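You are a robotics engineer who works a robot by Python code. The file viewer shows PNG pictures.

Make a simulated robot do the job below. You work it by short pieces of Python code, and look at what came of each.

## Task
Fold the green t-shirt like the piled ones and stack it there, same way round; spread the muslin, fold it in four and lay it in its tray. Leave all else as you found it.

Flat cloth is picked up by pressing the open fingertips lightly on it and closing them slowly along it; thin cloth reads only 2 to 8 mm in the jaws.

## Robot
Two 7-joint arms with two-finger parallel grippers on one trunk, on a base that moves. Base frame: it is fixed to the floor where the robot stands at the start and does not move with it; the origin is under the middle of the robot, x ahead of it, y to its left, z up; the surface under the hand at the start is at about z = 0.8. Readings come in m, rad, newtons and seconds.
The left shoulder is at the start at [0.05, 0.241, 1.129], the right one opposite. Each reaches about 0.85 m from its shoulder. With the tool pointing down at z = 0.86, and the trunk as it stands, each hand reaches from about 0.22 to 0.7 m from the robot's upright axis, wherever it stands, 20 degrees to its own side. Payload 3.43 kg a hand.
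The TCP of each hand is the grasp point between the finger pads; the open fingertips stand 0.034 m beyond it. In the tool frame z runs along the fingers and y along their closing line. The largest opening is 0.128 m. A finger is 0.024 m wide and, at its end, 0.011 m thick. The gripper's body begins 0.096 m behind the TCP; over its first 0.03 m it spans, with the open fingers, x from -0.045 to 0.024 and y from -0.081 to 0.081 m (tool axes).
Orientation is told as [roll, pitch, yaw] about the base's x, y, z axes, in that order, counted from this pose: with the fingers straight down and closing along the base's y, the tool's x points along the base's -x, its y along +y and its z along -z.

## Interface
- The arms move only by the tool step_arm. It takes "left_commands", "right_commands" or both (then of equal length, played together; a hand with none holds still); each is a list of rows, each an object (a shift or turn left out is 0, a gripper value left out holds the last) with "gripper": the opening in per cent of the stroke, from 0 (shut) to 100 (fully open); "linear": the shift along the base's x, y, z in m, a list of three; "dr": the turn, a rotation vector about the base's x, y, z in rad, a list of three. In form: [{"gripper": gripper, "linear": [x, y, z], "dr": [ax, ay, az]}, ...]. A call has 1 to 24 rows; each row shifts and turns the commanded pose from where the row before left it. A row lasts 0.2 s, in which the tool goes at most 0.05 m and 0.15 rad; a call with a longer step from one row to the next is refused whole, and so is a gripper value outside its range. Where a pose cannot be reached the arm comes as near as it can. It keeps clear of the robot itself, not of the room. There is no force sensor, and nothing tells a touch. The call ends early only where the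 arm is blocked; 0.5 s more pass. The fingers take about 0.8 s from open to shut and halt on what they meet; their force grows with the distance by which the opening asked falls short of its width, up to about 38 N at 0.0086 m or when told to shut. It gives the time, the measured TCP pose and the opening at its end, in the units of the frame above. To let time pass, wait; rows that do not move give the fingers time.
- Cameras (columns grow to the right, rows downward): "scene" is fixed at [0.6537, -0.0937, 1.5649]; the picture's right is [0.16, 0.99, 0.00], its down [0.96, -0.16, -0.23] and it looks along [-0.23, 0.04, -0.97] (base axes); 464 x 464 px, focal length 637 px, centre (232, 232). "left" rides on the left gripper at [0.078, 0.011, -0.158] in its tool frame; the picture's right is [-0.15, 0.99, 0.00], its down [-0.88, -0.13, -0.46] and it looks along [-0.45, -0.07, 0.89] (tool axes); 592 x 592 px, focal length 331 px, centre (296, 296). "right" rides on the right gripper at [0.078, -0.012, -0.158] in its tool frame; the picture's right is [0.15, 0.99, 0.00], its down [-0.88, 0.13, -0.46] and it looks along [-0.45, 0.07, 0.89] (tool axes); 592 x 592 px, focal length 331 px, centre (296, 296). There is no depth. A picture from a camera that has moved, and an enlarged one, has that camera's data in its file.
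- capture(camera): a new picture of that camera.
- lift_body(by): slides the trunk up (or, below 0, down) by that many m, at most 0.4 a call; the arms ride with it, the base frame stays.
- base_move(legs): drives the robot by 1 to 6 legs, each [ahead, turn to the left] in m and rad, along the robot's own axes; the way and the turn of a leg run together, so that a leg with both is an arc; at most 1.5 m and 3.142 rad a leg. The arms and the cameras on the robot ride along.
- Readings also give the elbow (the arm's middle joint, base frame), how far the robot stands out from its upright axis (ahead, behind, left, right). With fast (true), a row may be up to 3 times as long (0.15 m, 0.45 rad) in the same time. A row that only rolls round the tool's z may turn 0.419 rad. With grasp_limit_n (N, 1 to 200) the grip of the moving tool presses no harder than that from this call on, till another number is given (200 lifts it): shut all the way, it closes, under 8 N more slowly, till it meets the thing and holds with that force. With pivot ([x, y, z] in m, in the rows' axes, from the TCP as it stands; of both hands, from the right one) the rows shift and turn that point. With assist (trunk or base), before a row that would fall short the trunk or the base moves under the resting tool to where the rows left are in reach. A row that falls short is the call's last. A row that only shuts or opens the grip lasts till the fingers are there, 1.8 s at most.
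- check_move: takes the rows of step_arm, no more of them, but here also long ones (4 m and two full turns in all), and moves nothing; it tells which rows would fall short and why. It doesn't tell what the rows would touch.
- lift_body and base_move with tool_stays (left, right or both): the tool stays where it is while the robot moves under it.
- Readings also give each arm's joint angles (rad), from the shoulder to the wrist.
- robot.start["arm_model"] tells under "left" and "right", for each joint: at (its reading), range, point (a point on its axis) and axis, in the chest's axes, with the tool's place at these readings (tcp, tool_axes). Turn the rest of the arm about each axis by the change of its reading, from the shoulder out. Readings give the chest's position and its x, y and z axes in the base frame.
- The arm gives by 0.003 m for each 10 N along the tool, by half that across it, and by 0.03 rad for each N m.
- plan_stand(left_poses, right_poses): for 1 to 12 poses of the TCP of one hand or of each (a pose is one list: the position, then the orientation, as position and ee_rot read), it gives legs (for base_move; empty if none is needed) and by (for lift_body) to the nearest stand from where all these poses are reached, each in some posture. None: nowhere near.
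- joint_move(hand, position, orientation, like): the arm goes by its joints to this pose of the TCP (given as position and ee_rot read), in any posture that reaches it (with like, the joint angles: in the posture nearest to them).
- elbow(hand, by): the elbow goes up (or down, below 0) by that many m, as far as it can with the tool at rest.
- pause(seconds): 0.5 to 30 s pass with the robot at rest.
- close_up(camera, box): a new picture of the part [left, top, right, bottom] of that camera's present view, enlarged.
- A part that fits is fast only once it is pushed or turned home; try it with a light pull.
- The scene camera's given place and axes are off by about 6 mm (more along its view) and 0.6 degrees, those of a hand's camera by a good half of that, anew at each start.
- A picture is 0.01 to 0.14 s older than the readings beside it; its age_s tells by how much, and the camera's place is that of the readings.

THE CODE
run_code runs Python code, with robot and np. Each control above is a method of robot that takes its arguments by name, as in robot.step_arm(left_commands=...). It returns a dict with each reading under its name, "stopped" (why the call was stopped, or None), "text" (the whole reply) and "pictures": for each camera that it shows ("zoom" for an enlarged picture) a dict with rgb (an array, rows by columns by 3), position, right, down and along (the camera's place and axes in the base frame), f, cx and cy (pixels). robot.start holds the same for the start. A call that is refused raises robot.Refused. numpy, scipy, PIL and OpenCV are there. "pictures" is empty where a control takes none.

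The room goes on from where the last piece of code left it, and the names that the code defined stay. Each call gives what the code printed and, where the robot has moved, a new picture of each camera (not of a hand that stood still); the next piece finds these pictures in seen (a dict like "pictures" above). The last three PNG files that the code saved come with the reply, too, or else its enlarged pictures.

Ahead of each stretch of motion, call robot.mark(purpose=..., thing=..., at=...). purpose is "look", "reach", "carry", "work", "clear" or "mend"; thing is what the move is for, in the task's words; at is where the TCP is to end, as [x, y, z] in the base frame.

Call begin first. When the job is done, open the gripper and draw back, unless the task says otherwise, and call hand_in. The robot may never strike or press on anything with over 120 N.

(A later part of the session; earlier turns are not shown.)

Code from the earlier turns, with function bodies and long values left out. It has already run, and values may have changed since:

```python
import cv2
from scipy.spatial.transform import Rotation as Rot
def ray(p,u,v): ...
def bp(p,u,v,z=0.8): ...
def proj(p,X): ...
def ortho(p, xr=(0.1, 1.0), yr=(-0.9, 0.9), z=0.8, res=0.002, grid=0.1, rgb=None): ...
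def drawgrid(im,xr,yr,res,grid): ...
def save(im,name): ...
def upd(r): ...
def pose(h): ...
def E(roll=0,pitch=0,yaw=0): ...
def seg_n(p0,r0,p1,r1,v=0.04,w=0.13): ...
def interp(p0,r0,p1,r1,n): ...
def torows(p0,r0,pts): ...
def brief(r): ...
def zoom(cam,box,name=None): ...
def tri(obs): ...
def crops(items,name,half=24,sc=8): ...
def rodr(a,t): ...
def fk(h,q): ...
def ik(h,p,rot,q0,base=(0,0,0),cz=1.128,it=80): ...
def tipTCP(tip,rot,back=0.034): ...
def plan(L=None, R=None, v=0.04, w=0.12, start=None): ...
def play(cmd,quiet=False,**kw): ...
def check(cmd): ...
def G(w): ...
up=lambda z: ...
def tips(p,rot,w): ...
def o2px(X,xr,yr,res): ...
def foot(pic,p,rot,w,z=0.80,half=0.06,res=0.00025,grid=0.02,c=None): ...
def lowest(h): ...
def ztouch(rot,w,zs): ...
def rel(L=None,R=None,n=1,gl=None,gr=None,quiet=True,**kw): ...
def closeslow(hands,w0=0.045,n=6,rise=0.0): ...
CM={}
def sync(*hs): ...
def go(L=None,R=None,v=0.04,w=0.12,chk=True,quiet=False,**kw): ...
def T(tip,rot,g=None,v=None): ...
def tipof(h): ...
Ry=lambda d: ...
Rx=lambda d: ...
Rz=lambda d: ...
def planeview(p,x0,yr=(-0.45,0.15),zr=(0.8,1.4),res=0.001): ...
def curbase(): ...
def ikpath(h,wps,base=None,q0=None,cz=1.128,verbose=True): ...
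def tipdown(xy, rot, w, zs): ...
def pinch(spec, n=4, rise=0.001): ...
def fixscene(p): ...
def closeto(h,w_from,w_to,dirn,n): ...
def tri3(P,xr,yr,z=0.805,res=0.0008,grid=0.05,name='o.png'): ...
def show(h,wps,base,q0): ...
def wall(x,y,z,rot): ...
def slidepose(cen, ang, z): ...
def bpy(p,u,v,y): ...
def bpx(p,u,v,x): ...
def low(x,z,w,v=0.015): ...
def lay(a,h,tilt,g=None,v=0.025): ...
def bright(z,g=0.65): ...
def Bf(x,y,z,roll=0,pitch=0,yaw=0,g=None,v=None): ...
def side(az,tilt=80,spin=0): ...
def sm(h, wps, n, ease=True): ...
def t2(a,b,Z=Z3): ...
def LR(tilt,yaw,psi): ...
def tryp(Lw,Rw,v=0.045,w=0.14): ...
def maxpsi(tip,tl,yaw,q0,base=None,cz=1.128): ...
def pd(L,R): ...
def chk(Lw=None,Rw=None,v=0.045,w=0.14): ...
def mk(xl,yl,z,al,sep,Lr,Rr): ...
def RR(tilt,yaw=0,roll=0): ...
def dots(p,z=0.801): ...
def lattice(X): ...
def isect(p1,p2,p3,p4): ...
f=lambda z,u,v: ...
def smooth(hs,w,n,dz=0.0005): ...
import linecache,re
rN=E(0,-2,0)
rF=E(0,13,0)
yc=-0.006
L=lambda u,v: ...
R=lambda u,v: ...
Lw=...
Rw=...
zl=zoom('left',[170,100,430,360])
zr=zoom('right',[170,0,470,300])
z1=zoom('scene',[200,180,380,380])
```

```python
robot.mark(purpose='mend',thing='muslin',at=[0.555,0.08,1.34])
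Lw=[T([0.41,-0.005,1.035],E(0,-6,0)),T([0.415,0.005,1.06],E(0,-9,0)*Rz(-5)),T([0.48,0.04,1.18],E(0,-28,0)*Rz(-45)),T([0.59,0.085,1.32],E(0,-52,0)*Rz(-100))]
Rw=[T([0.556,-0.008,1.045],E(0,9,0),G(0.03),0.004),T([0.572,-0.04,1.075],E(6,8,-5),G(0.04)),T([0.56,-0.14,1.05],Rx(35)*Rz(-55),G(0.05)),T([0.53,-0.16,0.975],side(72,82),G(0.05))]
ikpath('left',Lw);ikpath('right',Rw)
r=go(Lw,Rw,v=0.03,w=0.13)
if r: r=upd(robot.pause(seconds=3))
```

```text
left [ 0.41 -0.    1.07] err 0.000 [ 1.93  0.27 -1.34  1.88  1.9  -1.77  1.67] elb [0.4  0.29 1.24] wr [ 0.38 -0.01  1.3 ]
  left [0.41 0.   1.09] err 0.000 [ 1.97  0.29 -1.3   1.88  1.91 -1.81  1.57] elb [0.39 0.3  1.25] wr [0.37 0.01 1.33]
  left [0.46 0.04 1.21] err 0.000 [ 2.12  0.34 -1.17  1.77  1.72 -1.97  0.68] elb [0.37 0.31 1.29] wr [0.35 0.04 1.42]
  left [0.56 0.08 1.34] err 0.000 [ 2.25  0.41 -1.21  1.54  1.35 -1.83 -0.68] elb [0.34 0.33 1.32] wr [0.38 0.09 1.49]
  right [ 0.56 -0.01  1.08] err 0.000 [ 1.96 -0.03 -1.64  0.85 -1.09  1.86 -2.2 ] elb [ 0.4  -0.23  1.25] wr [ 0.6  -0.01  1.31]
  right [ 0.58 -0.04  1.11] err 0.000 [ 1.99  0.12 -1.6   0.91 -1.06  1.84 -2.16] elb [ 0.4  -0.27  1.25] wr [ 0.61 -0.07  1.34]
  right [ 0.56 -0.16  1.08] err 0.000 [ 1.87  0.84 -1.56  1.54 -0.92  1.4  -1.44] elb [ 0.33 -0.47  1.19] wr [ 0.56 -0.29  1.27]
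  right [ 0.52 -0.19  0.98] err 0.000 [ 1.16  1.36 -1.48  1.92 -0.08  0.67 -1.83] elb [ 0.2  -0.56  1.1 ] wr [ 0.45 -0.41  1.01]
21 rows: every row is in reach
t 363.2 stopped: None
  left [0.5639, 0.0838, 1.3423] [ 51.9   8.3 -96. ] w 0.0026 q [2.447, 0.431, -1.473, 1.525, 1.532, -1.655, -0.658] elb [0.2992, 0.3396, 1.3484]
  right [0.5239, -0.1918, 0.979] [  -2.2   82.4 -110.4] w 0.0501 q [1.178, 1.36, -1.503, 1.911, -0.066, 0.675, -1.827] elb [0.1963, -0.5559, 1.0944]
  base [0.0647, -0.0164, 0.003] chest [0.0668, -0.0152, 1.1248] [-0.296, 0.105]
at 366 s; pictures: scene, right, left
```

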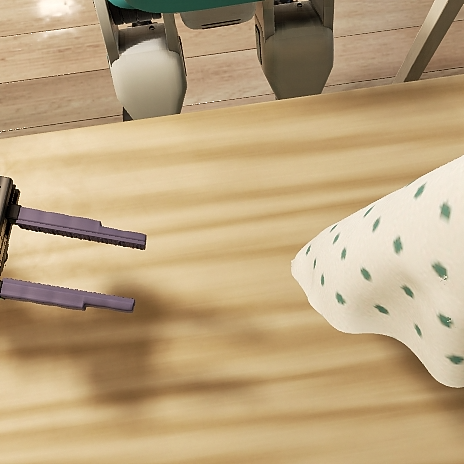

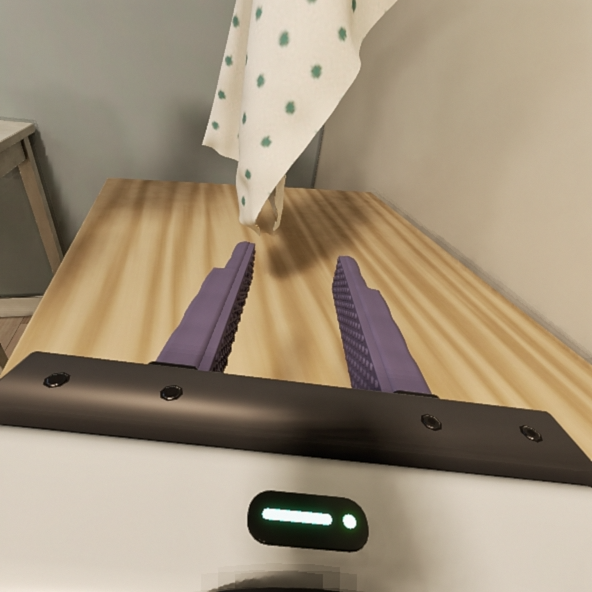

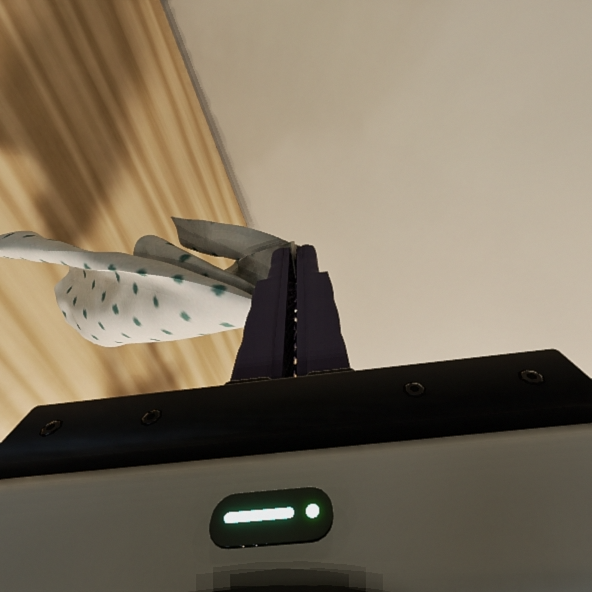

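```python
r=upd(robot.pause(seconds=3))
zr=zoom('right',[160,0,410,250]); save(cv2.resize(zr['rgb'],None,fx=1.6,fy=1.6,interpolation=cv2.INTER_CUBIC),'/tmp/a.png')
zl=zoom('left',[0,130,300,430]); save(cv2.resize(bright(zl,0.75),None,fx=1.6,fy=1.6,interpolation=cv2.INTER_CUBIC),'/tmp/b.png')
z3=zoom('scene',[224,150,464,400]); save(cv2.resize(z3['rgb'],None,fx=2,fy=2,interpolation=cv2.INTER_CUBIC),'/tmp/c.png')
```

```text
at 371 s; pictures: scene, a.png, b.png, c.png
```

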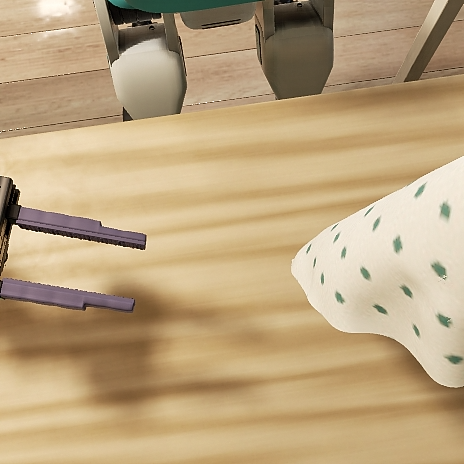

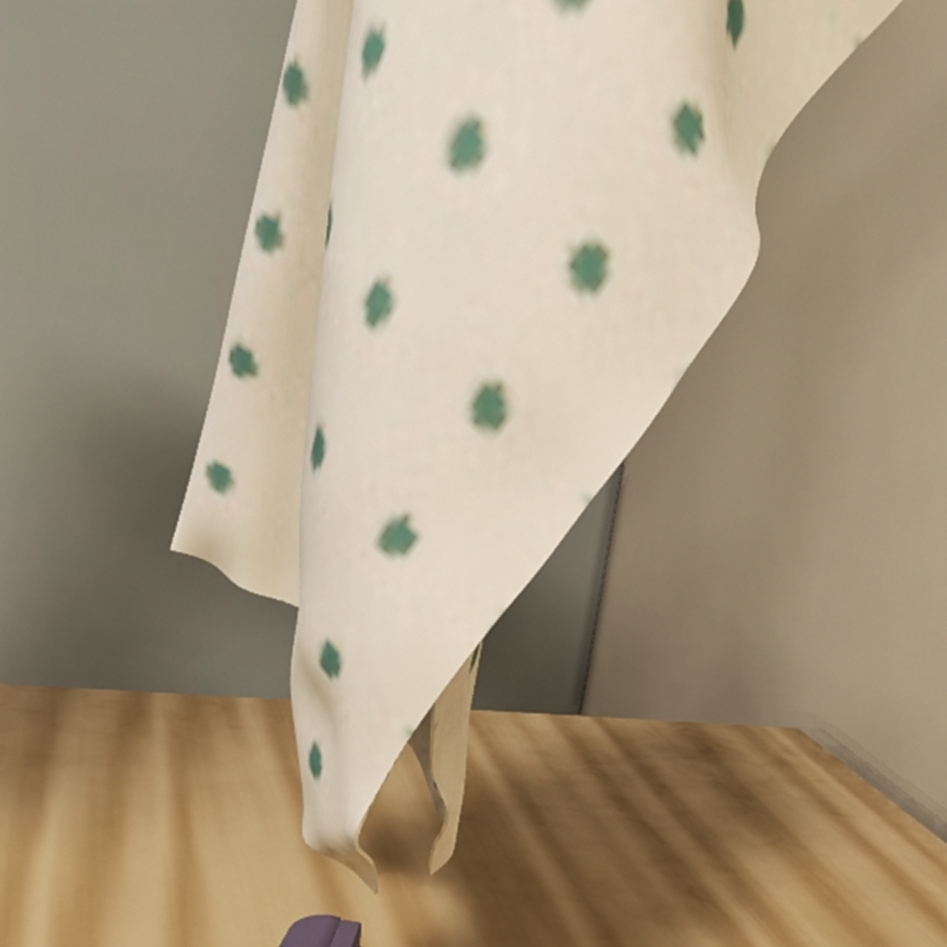

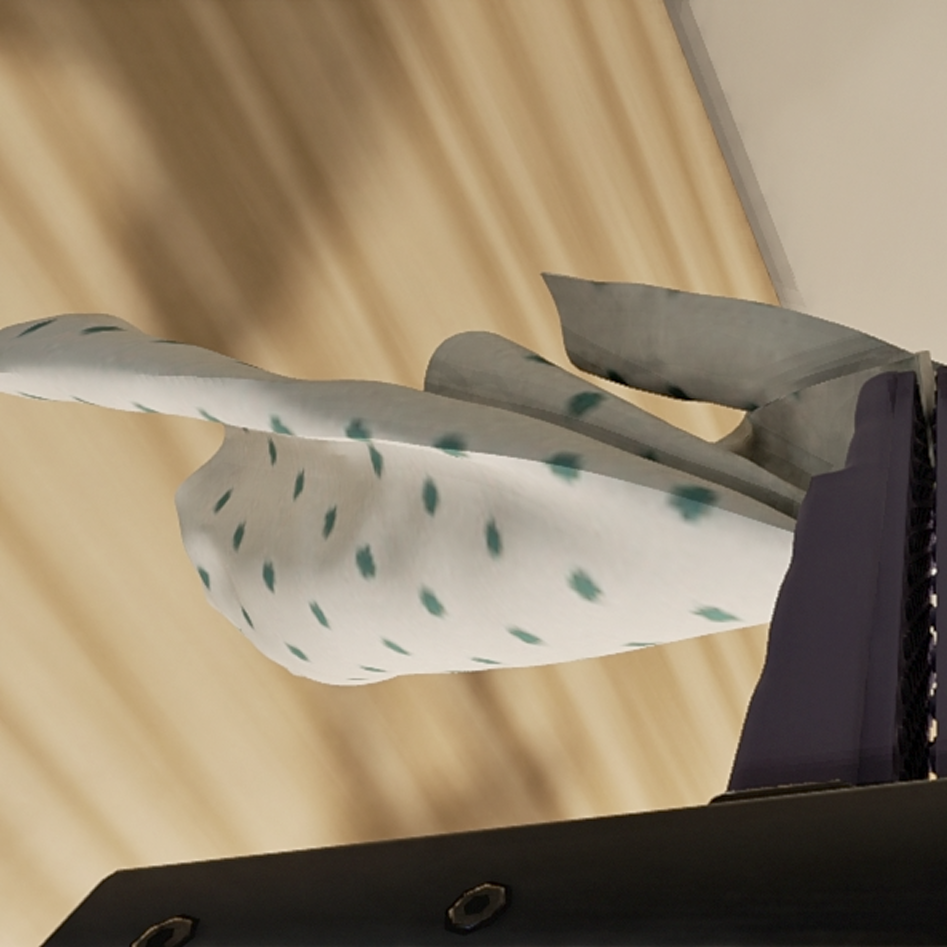

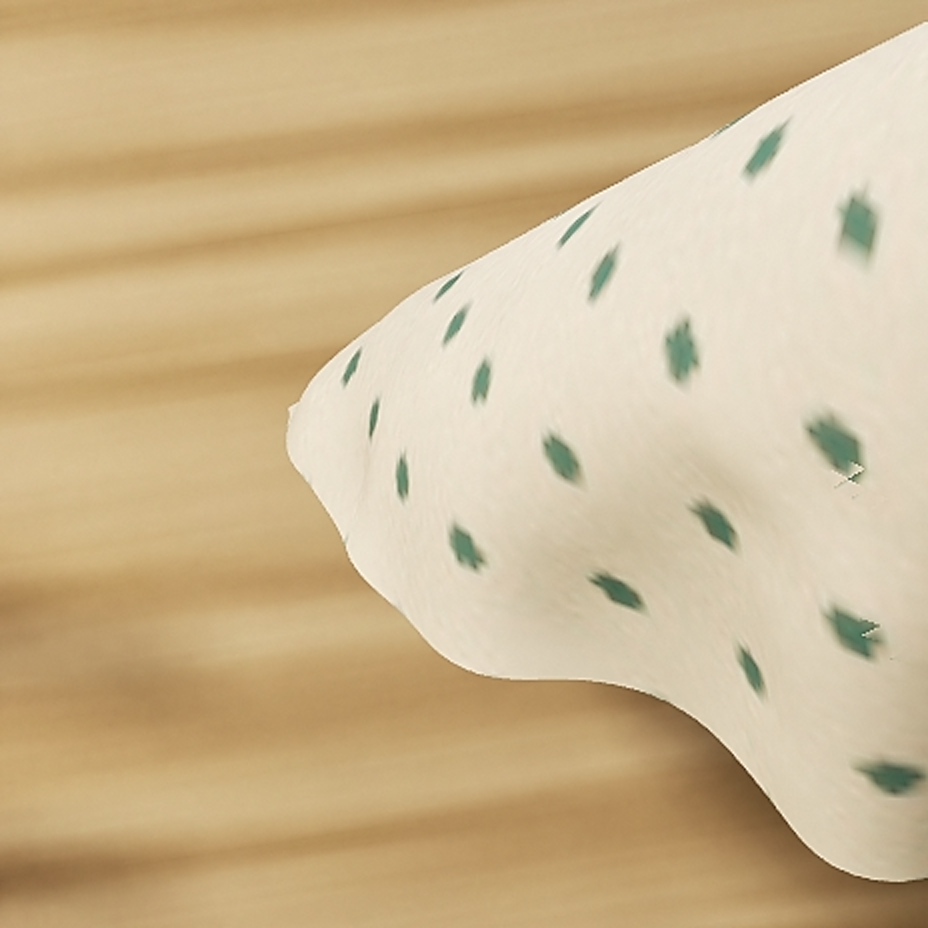

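```python
Lz=lambda u,v:(zl,u/1.6,v/1.6); Rz_=lambda u,v:(zr,u/1.6,v/1.6)
for a,b in [((30,396),(218,475)),((85,402),(243,360)),((143,408),(268,232)),((208,415),(293,85)),((30,396),(243,360)),((85,402),(268,232)),((85,402),(218,475))]:
    print(a,b,tri([Lz(*a),Rz_(*b)]))
tl=tipof('left'); print(tl)
d=ray(zr,170/1.6,548/1.6); d/=np.linalg.norm(d); o=np.array(zr['position'])
for s in np.arange(0.40,0.58,0.02): X=o+s*d; print(np.round(X,3),round(np.linalg.norm(X-tl),3),np.round(proj(zl,X)*1.6))
print('corner D',tri([Rz_(375,890),(fixscene(z3),290/2,408/2)]))
```

```text
(30, 396) (218, 475) (array([0.5163, 0.1382, 1.0021]), [[0.1, -0.0], [-0.1, 0.0]])
(85, 402) (243, 360) (array([0.5228, 0.1318, 1.0363]), [[0.7, -0.2], [-0.6, 0.1]])
(143, 408) (268, 232) (array([0.5287, 0.126 , 1.0703]), [[0.8, -0.2], [-0.7, 0.1]])
(208, 415) (293, 85) (array([0.5341, 0.12  , 1.1048]), [[-0.2, 0.1], [0.1, 0.0]])
(30, 396) (243, 360) (array([0.5178, 0.1388, 1.0349]), [[14.6, -4.2], [-12.3, 0.2]])
(85, 402) (268, 232) (array([0.5236, 0.1329, 1.0692]), [[15.9, -4.4], [-13.6, 0.5]])
(85, 402) (218, 475) (array([0.5216, 0.1306, 1.0043]), [[-13.0, 4.3], [11.9, -0.7]])
[0.5904799  0.08416009 1.32118065]
[0.495 0.061 0.995] 0.341 [107. 618.]
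[0.496 0.081 0.991] 0.344 [ 73. 569.]
[0.498 0.1   0.986] 0.348 [ 38. 519.]
[0.499 0.12  0.982] 0.353 [  1. 468.]
[0.501 0.139 0.978] 0.359 [-36. 416.]
[0.502 0.159 0.974] 0.366 [-74. 362.]
[0.504 0.178 0.97 ] 0.374 [-113.  307.]
[0.505 0.198 0.965] 0.383 [-154.  250.]
[0.506 0.217 0.961] 0.393 [-195.  192.]
corner D (array([ 0.5379, -0.0115,  0.9273]), [[-13.4, -4.6], [-1.9, 11.1]])
at 371 s; pictures: none, as the robot has not moved
```

```python
Lw=[T([0.68,0.08,1.345],E(0,-55,0)*Rz(-15))]
Rw=[T([0.55,-0.125,1.0],side(60,82),G(0.045))]
robot.mark(purpose='reach',thing='muslin',at=Rw[-1][0].tolist())
r=go(sm('left',Lw,20),sm('right',Rw,20),v=0.049,w=0.149)
if r: r=upd(robot.pause(seconds=4))
```

```text
20 rows: every row is in reach
t 375.4 stopped: None
  left [0.6518, 0.0779, 1.3661] [ 20.1 -52.2 -24.9] w 0.0026 q [2.356, 0.293, -1.485, 1.175, 1.41, -1.538, 0.613] elb [0.3283, 0.2982, 1.3393]
  right [0.5356, -0.1533, 1.0057] [  -1.5   82.  -121.6] w 0.045 q [1.21, 1.353, -1.482, 2.138, -0.07, 0.243, -1.745] elb [0.1997, -0.5558, 1.0962]
  base [0.0647, -0.0164, 0.003] chest [0.0667, -0.0152, 1.1248] [-0.296, 0.105]
at 379 s; pictures: scene, right, left
```

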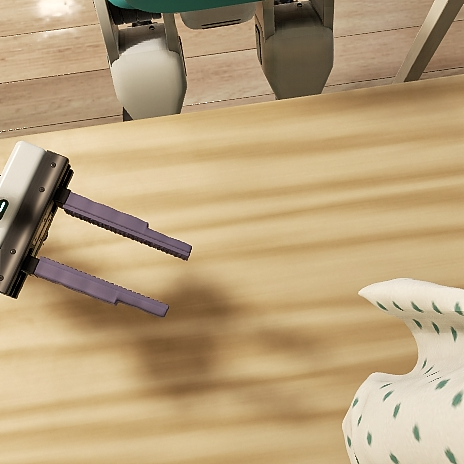

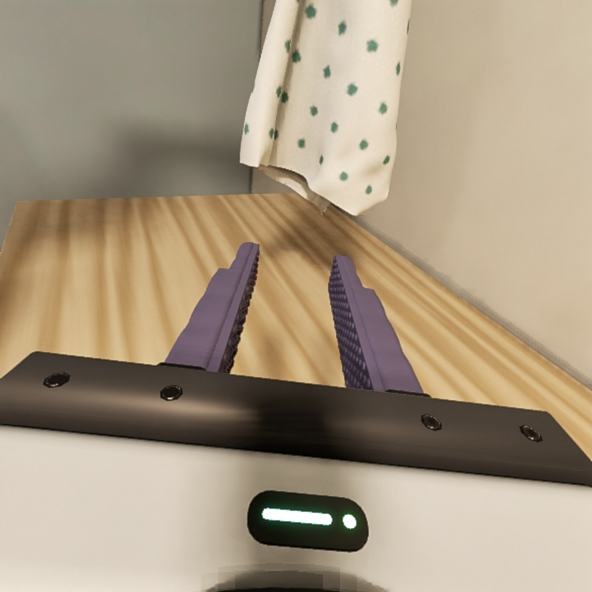

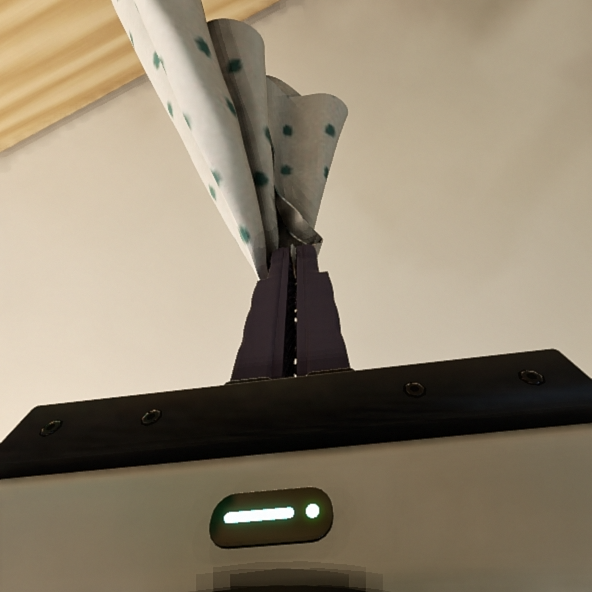

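```python
z2=zoom('right',[215,30,415,230]); save(cv2.resize(z2['rgb'],None,fx=1.5,fy=1.5,interpolation=cv2.INTER_CUBIC),'/tmp/b.png')
z3=zoom('scene',[324,250,464,390]); save(cv2.resize(z3['rgb'],None,fx=2,fy=2,interpolation=cv2.INTER_CUBIC),'/tmp/c.png')
```

```text
at 379 s; pictures: b.png, c.png
```

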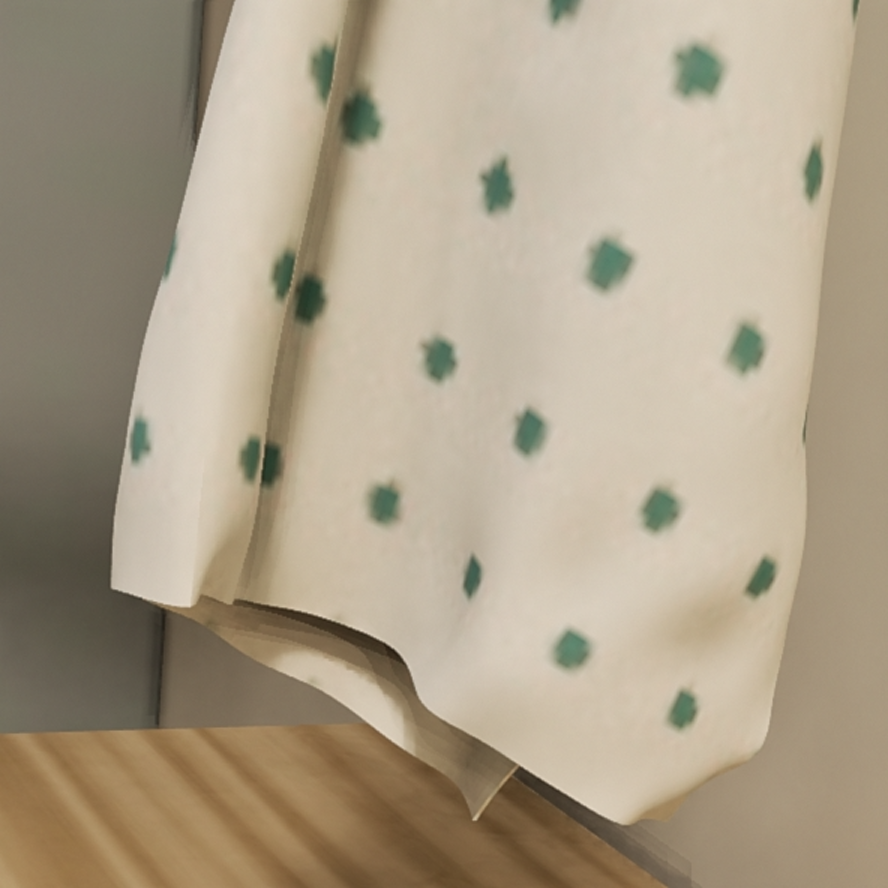

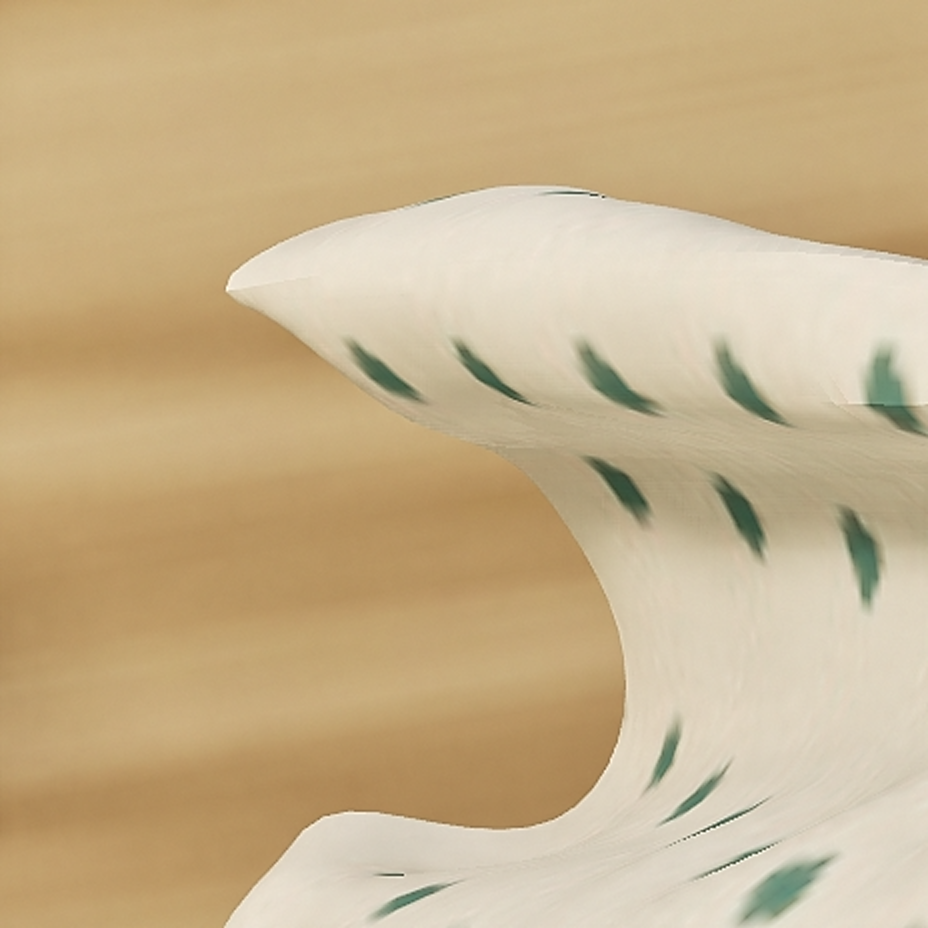

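```python
def midcal(p):
    q=dict(p); q['position']=np.array(p['position'])+[-0.0045,0.002,0]; return q
Z=midcal(z3)
t2=lambda a,b: tri([(Z,a[0]/2,a[1]/2),(z2,b[0]/1.5,b[1]/1.5)])
pts={}
for n,a,b in [('tip',(228,290),(193,605)),('a1',(382,371),(253,460)),('a2',(490,373),(284,273)),('a3',(617,381),(323,70)),('z1',(432,201),(138,440)),('z2',(575,192),(168,255)),('b1',(618,488),(267,463)),('b2',(738,515),(310,297)),('b3',(860,555),(361,118)),('c1',(665,755),(384,503)),('d1',(392,875),(472,575)),('M',(300,338),(232,600))]:
    pts[n],e=t2(a,b); print(n,pts[n],e)
print(tipof('left'))
for c in 'ab':
    d=pts[c+'3']-pts[c+'1']; d/=np.linalg.norm(d); w=tipof('left')-pts[c+'1']; print(c,'miss',np.round(w-d*(w@d),3),np.linalg.norm(w))
```

```text
tip [0.5917 0.0277 1.0184] [[-1.0, 3.1], [-2.5, -0.8]]
a1 [0.6077 0.0381 1.0459] [[-1.5, 4.3], [-3.3, -1.2]]
a2 [0.6127 0.0416 1.0808] [[-1.4, 4.2], [-3.2, -1.3]]
a3 [0.6185 0.0451 1.1152] [[-1.7, 5.3], [-3.9, -1.7]]
z1 [0.587  0.0494 1.0461] [[0.1, -0.5], [0.4, 0.2]]
z2 [0.5935 0.0563 1.0803] [[-0.8, 3.0], [-2.2, -1.0]]
b1 [0.6256 0.0655 1.0402] [[-0.8, 2.2], [-1.6, -0.6]]
b2 [0.6329 0.0677 1.0748] [[-1.6, 4.6], [-3.2, -1.2]]
b3 [0.6406 0.0682 1.1091] [[-2.2, 6.3], [-4.1, -1.8]]
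c1 [0.6586 0.0657 1.0326] [[-1.8, 4.3], [-2.9, -1.0]]
d1 [0.6667 0.0318 1.0243] [[-0.2, 0.2], [-0.2, -0.0]]
M [0.6015 0.0343 1.0184] [[-4.2, 12.0], [-9.5, -3.3]]
[0.67964481 0.0783909  1.34624738]
a miss [ 0.024  0.009 -0.005] 0.3114610136421799
b miss [-0.012  0.001  0.003] 0.31104986389909023
at 379 s; pictures: none, as the robot has not moved
```

```python
rr=side(92,82); d=rr.apply([0,0,-1]); w0=0.05
tg=np.array([0.6045,0.054,1.030])
robot.mark(purpose='reach',thing='muslin',at=T(tg,rr)[0].tolist())
r=go(R=[T(tg-0.075*d+[-0.003,0,0],rr,G(w0),0.03),T(tg,rr,G(w0),0.015)])
z2=zoom('right',[205,160,385,340]); save(cv2.resize(z2['rgb'],None,fx=1.5,fy=1.5,interpolation=cv2.INTER_CUBIC),'/tmp/b.png')
z3=zoom('scene',[304,240,454,390]); save(cv2.resize(z3['rgb'],None,fx=2,fy=2,interpolation=cv2.INTER_CUBIC),'/tmp/c.png')
```

```text
10 rows: every row is in reach
t 381.9 stopped: None
  left [0.6519, 0.0782, 1.366] [ 20. -52. -25.] w 0.0026 q [2.358, 0.293, -1.485, 1.171, 1.41, -1.538, 0.611] elb [0.3283, 0.2982, 1.3393]
  right [0.61, 0.0221, 1.0368] [ -0.4  82.  -88.3] w 0.0497 q [1.482, 0.565, -1.604, 1.328, -0.155, 0.833, -1.574] elb [0.3934, -0.4047, 1.0999]
  base [0.0647, -0.0164, 0.003] chest [0.0667, -0.0152, 1.1243] [-0.296, 0.105]
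at 382 s; pictures: scene, right, b.png, c.png
```

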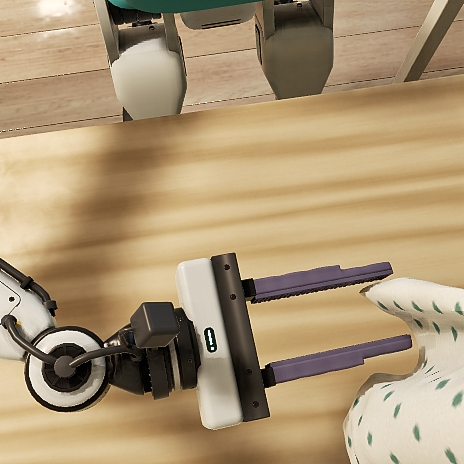

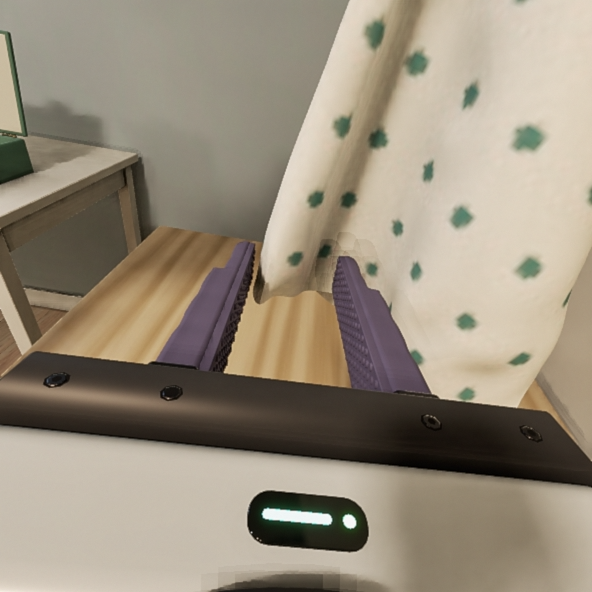

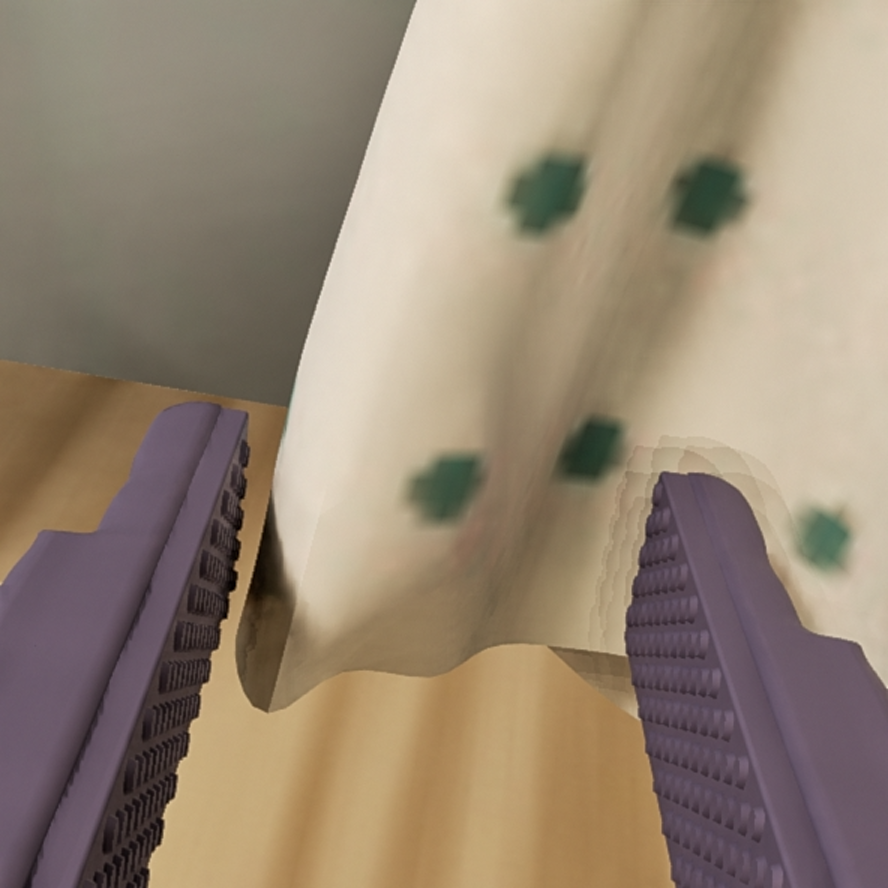

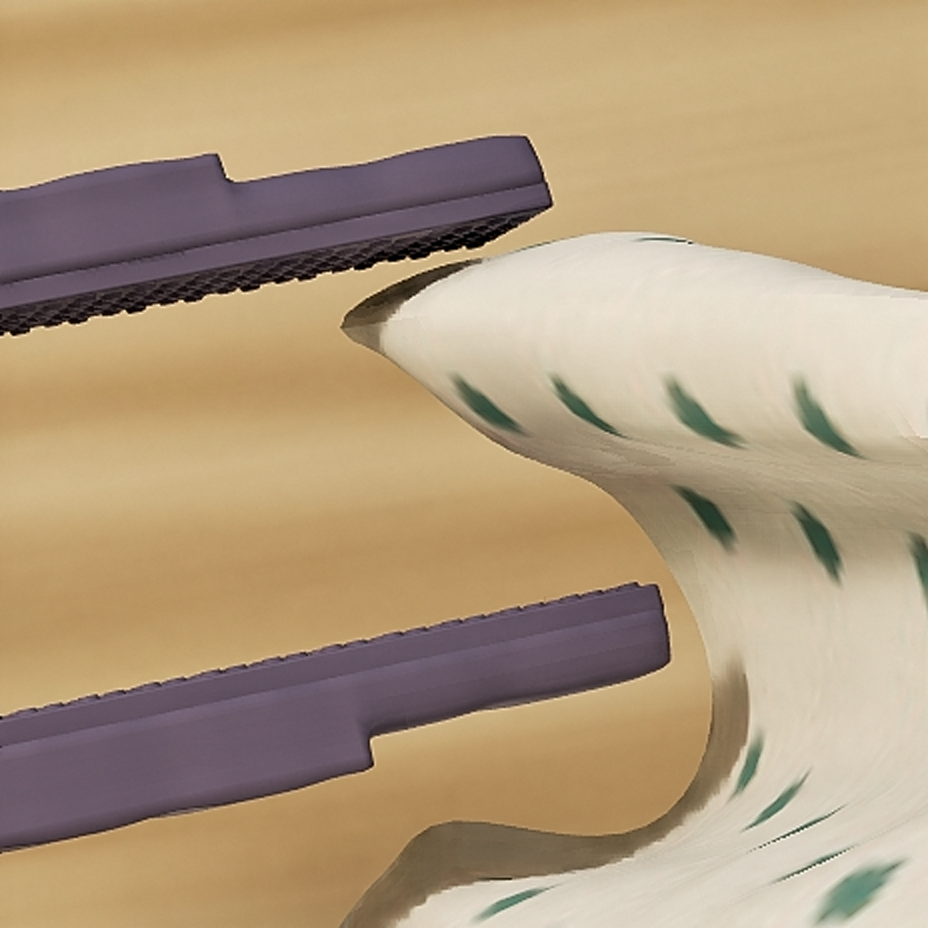

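```python
r=closeto('right',0.05,0.018,(-0.9,0),4)
z2=zoom('right',[225,180,365,320]); z3=zoom('scene',[324,240,444,360])
save(np.hstack([z2['rgb'],cv2.resize(z3['rgb'],(592,592))]),'/tmp/b.png')
```

```text
t 383.0 stopped: None
  left [0.6516, 0.0791, 1.3661] [ 20.1 -52.1 -24.9] w 0.0026 q [2.358, 0.293, -1.485, 1.171, 1.41, -1.538, 0.611] elb [0.3283, 0.2982, 1.3393]
  right [0.5947, 0.0213, 1.037] [ -0.6  82.1 -88.6] w 0.0155 q [1.478, 0.602, -1.604, 1.41, -0.162, 0.787, -1.567] elb [0.3853, -0.4171, 1.0981]
  base [0.0647, -0.0164, 0.003] chest [0.0667, -0.0151, 1.1243] [-0.296, 0.105]
at 383 s; pictures: scene, right, b.png
```

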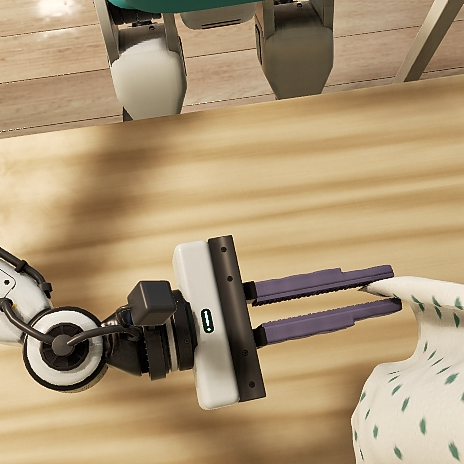

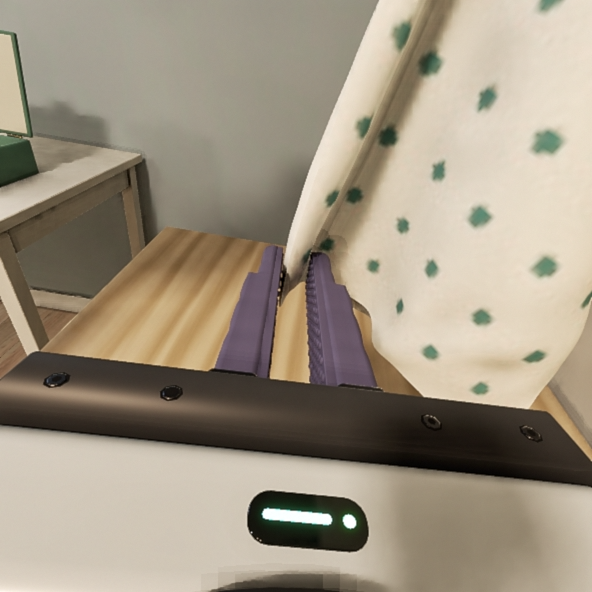

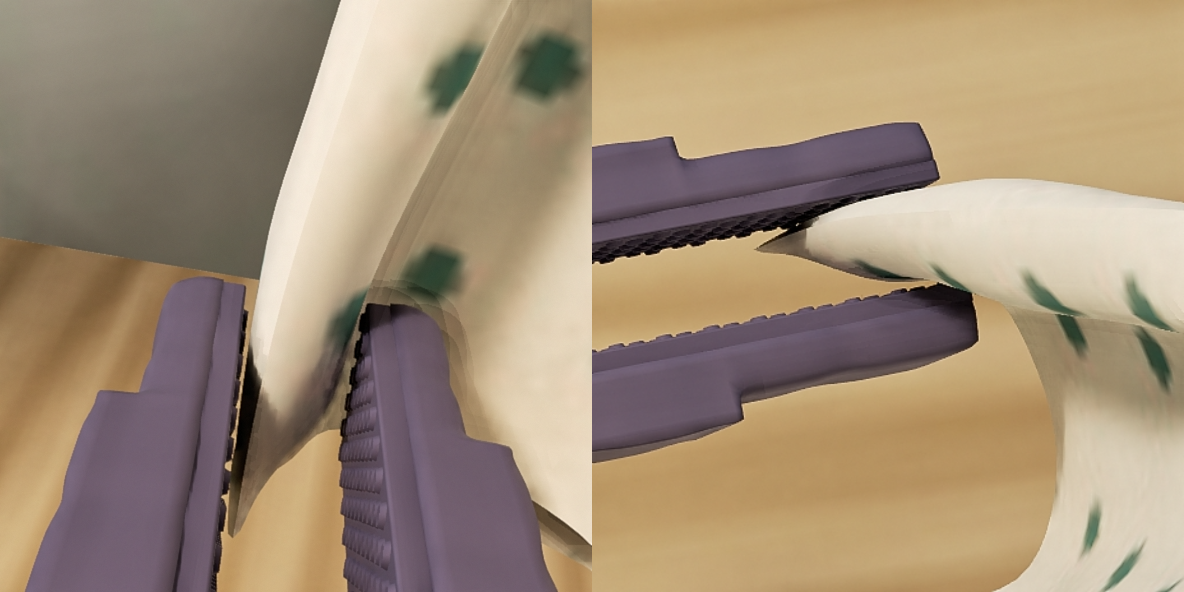

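```python
r=closeto('right',0.0155,0.0,(-0.5,0),2); r=play({'right_commands':[dict(gripper=0.0)]})
def fd(L,R): return np.linalg.norm(L[0]+L[1].apply([0.012,0,-0.014])-(R[0]+R[1].apply([-0.012,0,-0.009])))
print('now',fd(CM['left'],CM['right']))
Lw=[T([0.62,0.11,1.34],E(0,-50,0)*Rz(-35)),T([0.53,0.14,1.26],E(0,-38,0)*Rz(-52)),T([0.45,0.13,1.09],Rz(-62)*Ry(-8)*Rx(14))]
Rw=[T([0.60,-0.03,1.04],side(96,72)),T([0.61,-0.135,1.06],side(106,45)),T([0.62,-0.19,1.09],Rz(-62)*Ry(6)*Rx(16))]
print([round(fd(a,b),3) for a,b in zip(Lw,Rw)])
for w in (Lw[-1],Rw[-1]): print(np.round(w[1].apply([0,0,-1]),2))
ikpath('left',Lw);ikpath('right',Rw)
cmd=plan(Lw,Rw,0.028,0.11,start=CM)
a,b=CM['left'],CM['right']; ds=[]
for x,y in zip(cmd['left_commands'],cmd['right_commands']):
    a=(a[0]+x['linear'],Rot.from_rotvec(x['dr'])*a[1]); b=(b[0]+y['linear'],Rot.from_rotvec(y['dr'])*b[1]); ds.append(fd(a,b))
print(np.round(ds,3)); check(cmd)
```

```text
t 385.0 stopped: None
  left [0.6516, 0.079, 1.366] [ 20.1 -52.1 -24.9] w 0.0026 q [2.358, 0.293, -1.485, 1.171, 1.41, -1.538, 0.611] elb [0.3283, 0.2982, 1.3393]
  right [0.5916, 0.0219, 1.0359] [ -0.7  82.1 -88.6] w 0.0026 q [1.477, 0.613, -1.604, 1.429, -0.166, 0.777, -1.564] elb [0.3839, -0.4175, 1.1009]
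  base [0.0647, -0.0164, 0.003] chest [0.0667, -0.0151, 1.1243] [-0.296, 0.105]
t 385.3 stopped: None
  left [0.6516, 0.079, 1.366] [ 20.1 -52.1 -24.9] w 0.0026 q [2.358, 0.293, -1.485, 1.171, 1.41, -1.538, 0.611] elb [0.3283, 0.2982, 1.3393]
  right [0.5918, 0.0218, 1.0358] [ -0.7  82.1 -88.6] w 0.0026 q [1.477, 0.613, -1.604, 1.429, -0.166, 0.777, -1.566] elb [0.3839, -0.4175, 1.1009]
  base [0.0647, -0.0164, 0.003] chest [0.0667, -0.0151, 1.1243] [-0.296, 0.105]
now 0.33440661429573987
[np.float64(0.338), np.float64(0.348), np.float64(0.344)]
[ 0.28 -0.01 -0.96]
[ 0.2   0.22 -0.96]
  left [0.59 0.11 1.36] err 0.000 [ 2.41  0.43 -1.45  1.36  1.52 -1.66  0.31] elb [0.31 0.34 1.35] wr [0.41 0.11 1.51]
  left [0.51 0.14 1.29] err 0.000 [ 2.39  0.62 -1.4   1.7   1.73 -1.81  0.2 ] elb [0.29 0.39 1.32] wr [0.36 0.14 1.47]
  left [0.44 0.13 1.12] err 0.000 [ 2.16  0.72 -1.44  2.04  1.94 -1.75  0.31] elb [0.32 0.42 1.27] wr [0.38 0.13 1.35]
  right [ 0.6  -0.06  1.05] err 0.000 [ 1.64  0.69 -1.7   1.3  -0.25  1.08 -1.48] elb [ 0.37 -0.44  1.14] wr [ 0.63 -0.29  1.12]
  right [ 0.62 -0.16  1.08] err 0.000 [ 1.91  0.56 -1.84  0.94 -0.51  1.59 -1.44] elb [ 0.38 -0.4   1.21] wr [ 0.66 -0.32  1.25]
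  right [ 0.61 -0.2   1.12] err 0.000 [ 2.28  0.61 -2.    1.35 -0.97  1.42 -1.38] elb [ 0.32 -0.42  1.29] wr [ 0.57 -0.25  1.35]
[0.33  0.33  0.332 0.338 0.331 0.329 0.331 0.337 0.348 0.339 0.332 0.329
 0.328 0.33  0.336 0.344]
16 rows: every row is in reach
at 385 s; pictures: scene, right
```

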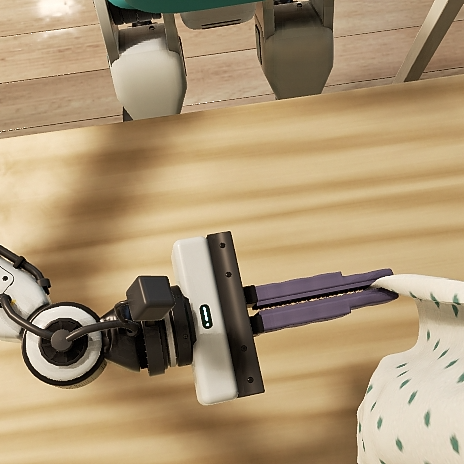

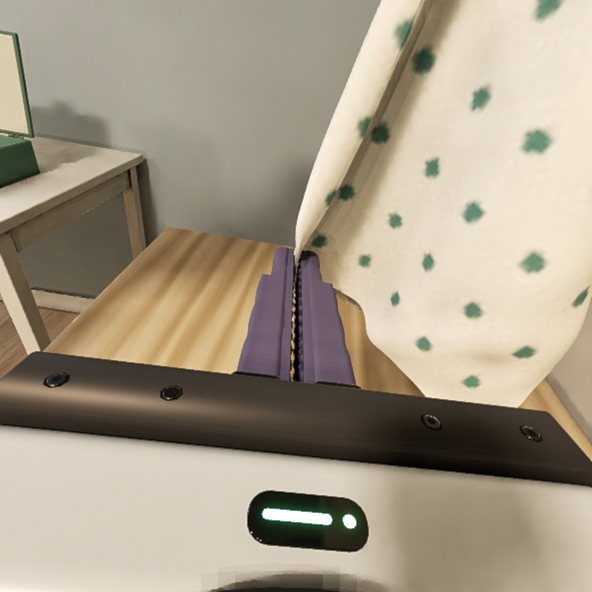

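```python
robot.mark(purpose='work',thing='muslin',at=Rw[-1][0].tolist())
r=go(Lw,Rw,v=0.028,w=0.11,chk=False)
r=upd(robot.pause(seconds=2))
z3=zoom('scene',[100,90,464,454]); save(cv2.resize(bright(z3,0.85),None,fx=2,fy=2,interpolation=cv2.INTER_CUBIC),'/tmp/c.png')
```

```text
t 389.2 stopped: None
  left [0.4375, 0.1288, 1.1252] [ 14.2  -7.9 -61.8] w 0.0026 q [2.244, 0.717, -1.513, 2.035, 1.981, -1.71, 0.291] elb [0.3102, 0.4129, 1.2804]
  right [0.6163, -0.1966, 1.1239] [ 15.8   6.2 -62.1] w 0.0026 q [2.272, 0.6, -1.976, 1.33, -0.972, 1.442, -1.381] elb [0.327, -0.4135, 1.2883]
  base [0.0647, -0.0164, 0.003] chest [0.0667, -0.0151, 1.1245] [-0.296, 0.105]
at 391 s; pictures: scene, right, left, c.png
```

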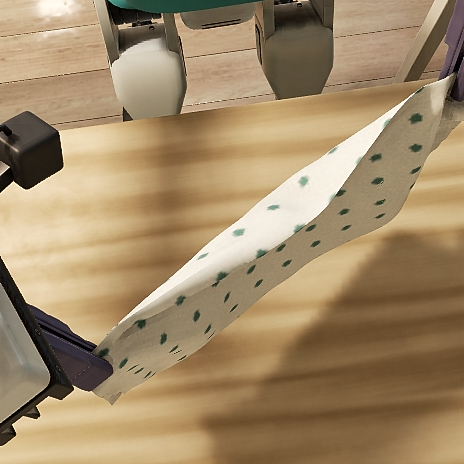

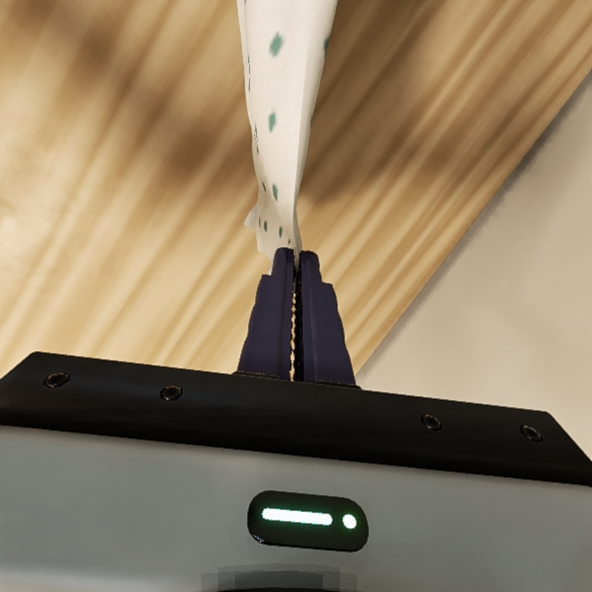

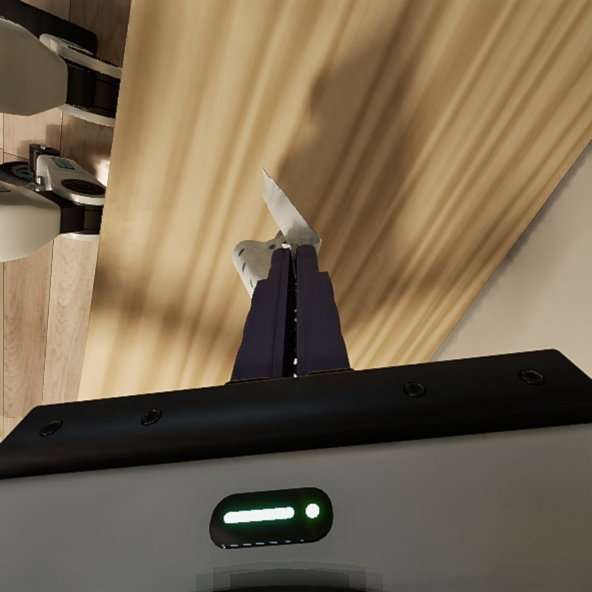

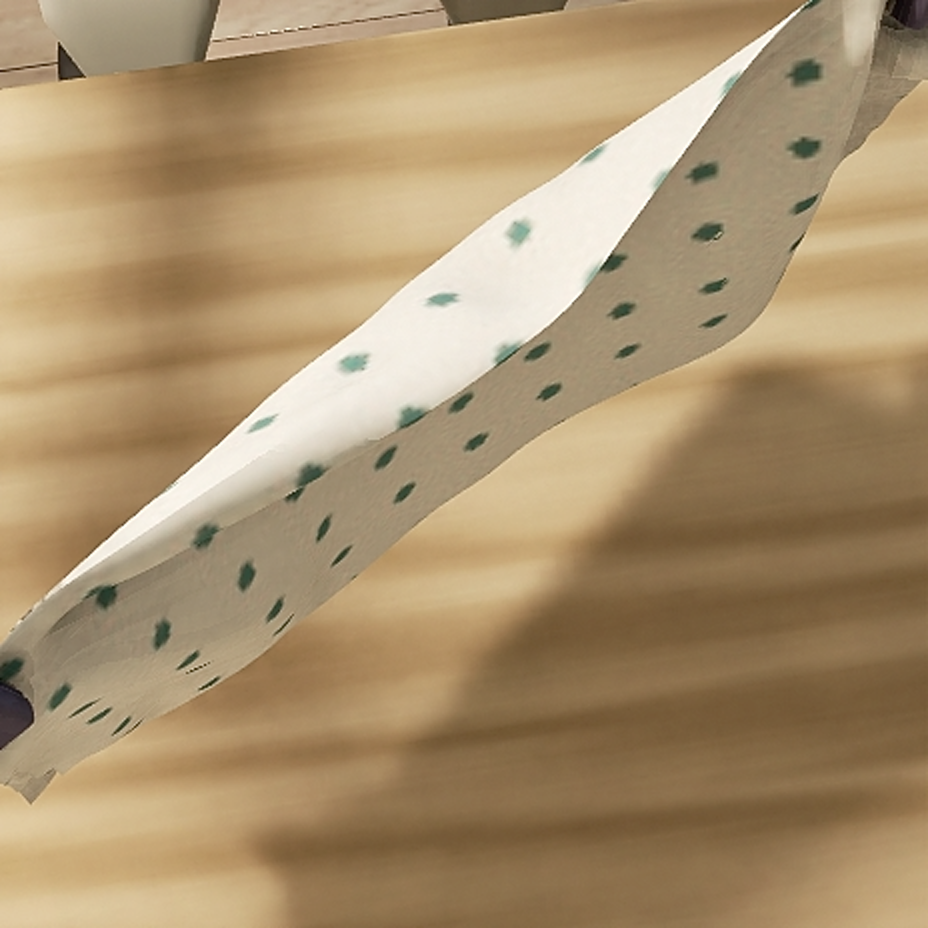

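```python
def pair(c,az,z,rl,rr,target):
    # tips on a line through c (the left tip), spaced so that the pinched fold is `target` long
    s=0.38
    for _ in range(3):
        L=T([c[0],c[1],z],rl); R=T([c[0]+s*np.cos(np.radians(az)),c[1]+s*np.sin(np.radians(az)),z],rr); s+=target-fd(L,R)
    return L,R
W=[pair((0.375,0.04),-33,1.06,Rz(-33)*Ry(0)*Rx(5),Rz(-33)*Ry(-6)*Rx(12),0.356),
   pair((0.305,-0.095),0,1.03,E(0,5,0),E(8,-16,0),0.358)]
WL=[pair((0.302,-0.04),0,0.975,E(-3,5,0),E(8,-16,0),0.358),pair((0.30,0.085),0,0.85,E(-15,5,0),E(8,-18,0),0.358),pair((0.30,0.11),0,0.83,E(-20,5,0),E(8,-18,0),0.358)]
print([np.round(w[1][0],3) for w in W+WL])
print(chk([w[0] for w in W+WL],[w[1] for w in W+WL],0.03,0.12))
ikpath('left',[w[0] for w in W+WL]);ikpath('right',[w[1] for w in W+WL]);
```

```text
[array([ 0.689, -0.172,  1.093]), array([ 0.686, -0.1  ,  1.062]), array([ 0.683, -0.045,  1.007]), array([0.68 , 0.08 , 0.882]), array([0.68 , 0.105, 0.862])]
(False, '23 rows: left hand would fall short: row 21, 22, 23 (row 21: joint 4 at its end (1 is at the shoulder); short by 0.018 m and 0.017 rad; the last pose')
  left [0.37 0.04 1.09] err 0.000 [ 2.27  0.37 -1.59  1.94  2.22 -1.63  0.98] elb [0.34 0.32 1.32] wr [0.36 0.02 1.33]
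  left [ 0.31 -0.1   1.06] err 0.000 [ 2.33 -0.01 -1.64  1.75  2.4  -1.38  1.65] elb [0.34 0.2  1.34] wr [ 0.33 -0.09  1.3 ]
  left [ 0.3  -0.04  1.01] err 0.000 [ 2.27  0.18 -1.73  2.06  2.28 -1.19  1.7 ] elb [0.35 0.26 1.33] wr [ 0.33 -0.03  1.24]
  left [0.3  0.09 0.88] err 0.005 [ 2.1   0.74 -2.19  2.51  1.72 -0.86  1.59] elb [0.33 0.42 1.24] wr [0.33 0.15 1.11]
  left [0.3  0.12 0.86] err 0.010 [ 2.01  0.97 -2.27  2.51  1.64 -0.85  1.38] elb [0.29 0.47 1.2 ] wr [0.34 0.2  1.08]
  right [ 0.69 -0.17  1.09] err 0.000 [ 2.09  0.34 -1.94  0.94 -1.08  1.48 -2.03] elb [ 0.38 -0.34  1.27] wr [ 0.64 -0.2   1.32]
  right [ 0.69 -0.1   1.06] err 0.000 [ 2.04  0.28 -1.9   1.09 -1.17  1.33 -2.4 ] elb [ 0.39 -0.32  1.26] wr [ 0.62 -0.13  1.29]
  right [ 0.68 -0.04  1.01] err 0.000 [ 1.96  0.17 -1.93  1.09 -1.22  1.22 -2.3 ] elb [ 0.41 -0.29  1.24] wr [ 0.62 -0.08  1.23]
  right [0.68 0.08 0.88] err 0.000 [ 1.72 -0.2  -2.01  0.8  -1.31  1.05 -2.17] elb [ 0.42 -0.18  1.16] wr [0.61 0.05 1.1 ]
  right [0.68 0.11 0.86] err 0.000 [ 1.64 -0.31 -2.02  0.64 -1.32  1.05 -2.22] elb [ 0.41 -0.14  1.14] wr [0.61 0.07 1.08]
at 391 s; pictures: scene
```

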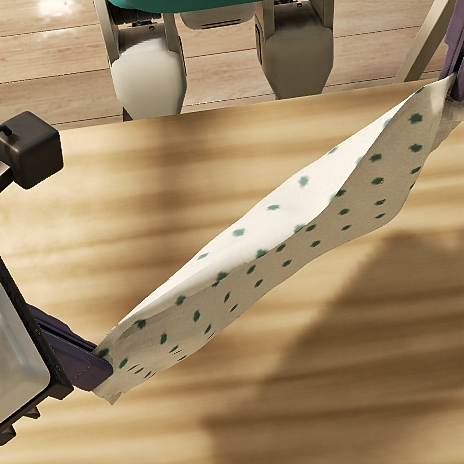

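```python
WL=[pair((0.302,-0.04),0,0.975,E(-2,6,0),E(8,-16,0),0.358),pair((0.30,0.085),0,0.85,E(-4,8,0),E(8,-18,0),0.358),pair((0.30,0.11),0,0.83,E(-5,9,0),E(8,-18,0),0.358)]
ok,t=chk([w[0] for w in W+WL],[w[1] for w in W+WL],0.03,0.12); print(ok,t)
if ok:
    robot.mark(purpose='work',thing='muslin',at=W[-1][0][0].tolist())
    r=go([w[0] for w in W],[w[1] for w in W],v=0.025,w=0.1)
    r=upd(robot.pause(seconds=2))
    zl=zoom('left',[150,60,450,360]); zr=zoom('right',[150,0,450,300]); save(np.hstack([bright(zl,0.85),bright(zr,0.85)]),'/tmp/b.png')
```

```text
True 22 rows: every row is in reach
13 rows: every row is in reach
t 394.3 stopped: None
  left [0.31, -0.0951, 1.0674] [-0.1  5.  -0.3] w 0.0026 q [2.349, -0.01, -1.648, 1.738, 2.429, -1.386, 1.62] elb [0.3372, 0.2024, 1.3408]
  right [0.6872, -0.0987, 1.0618] [  8.  -15.8   0.1] w 0.0026 q [2.044, 0.269, -1.897, 1.066, -1.166, 1.339, -2.416] elb [0.393, -0.318, 1.2606]
  base [0.0646, -0.0164, 0.003] chest [0.0667, -0.0151, 1.1248] [-0.296, 0.105]
at 396 s; pictures: scene, right, left, b.png
```

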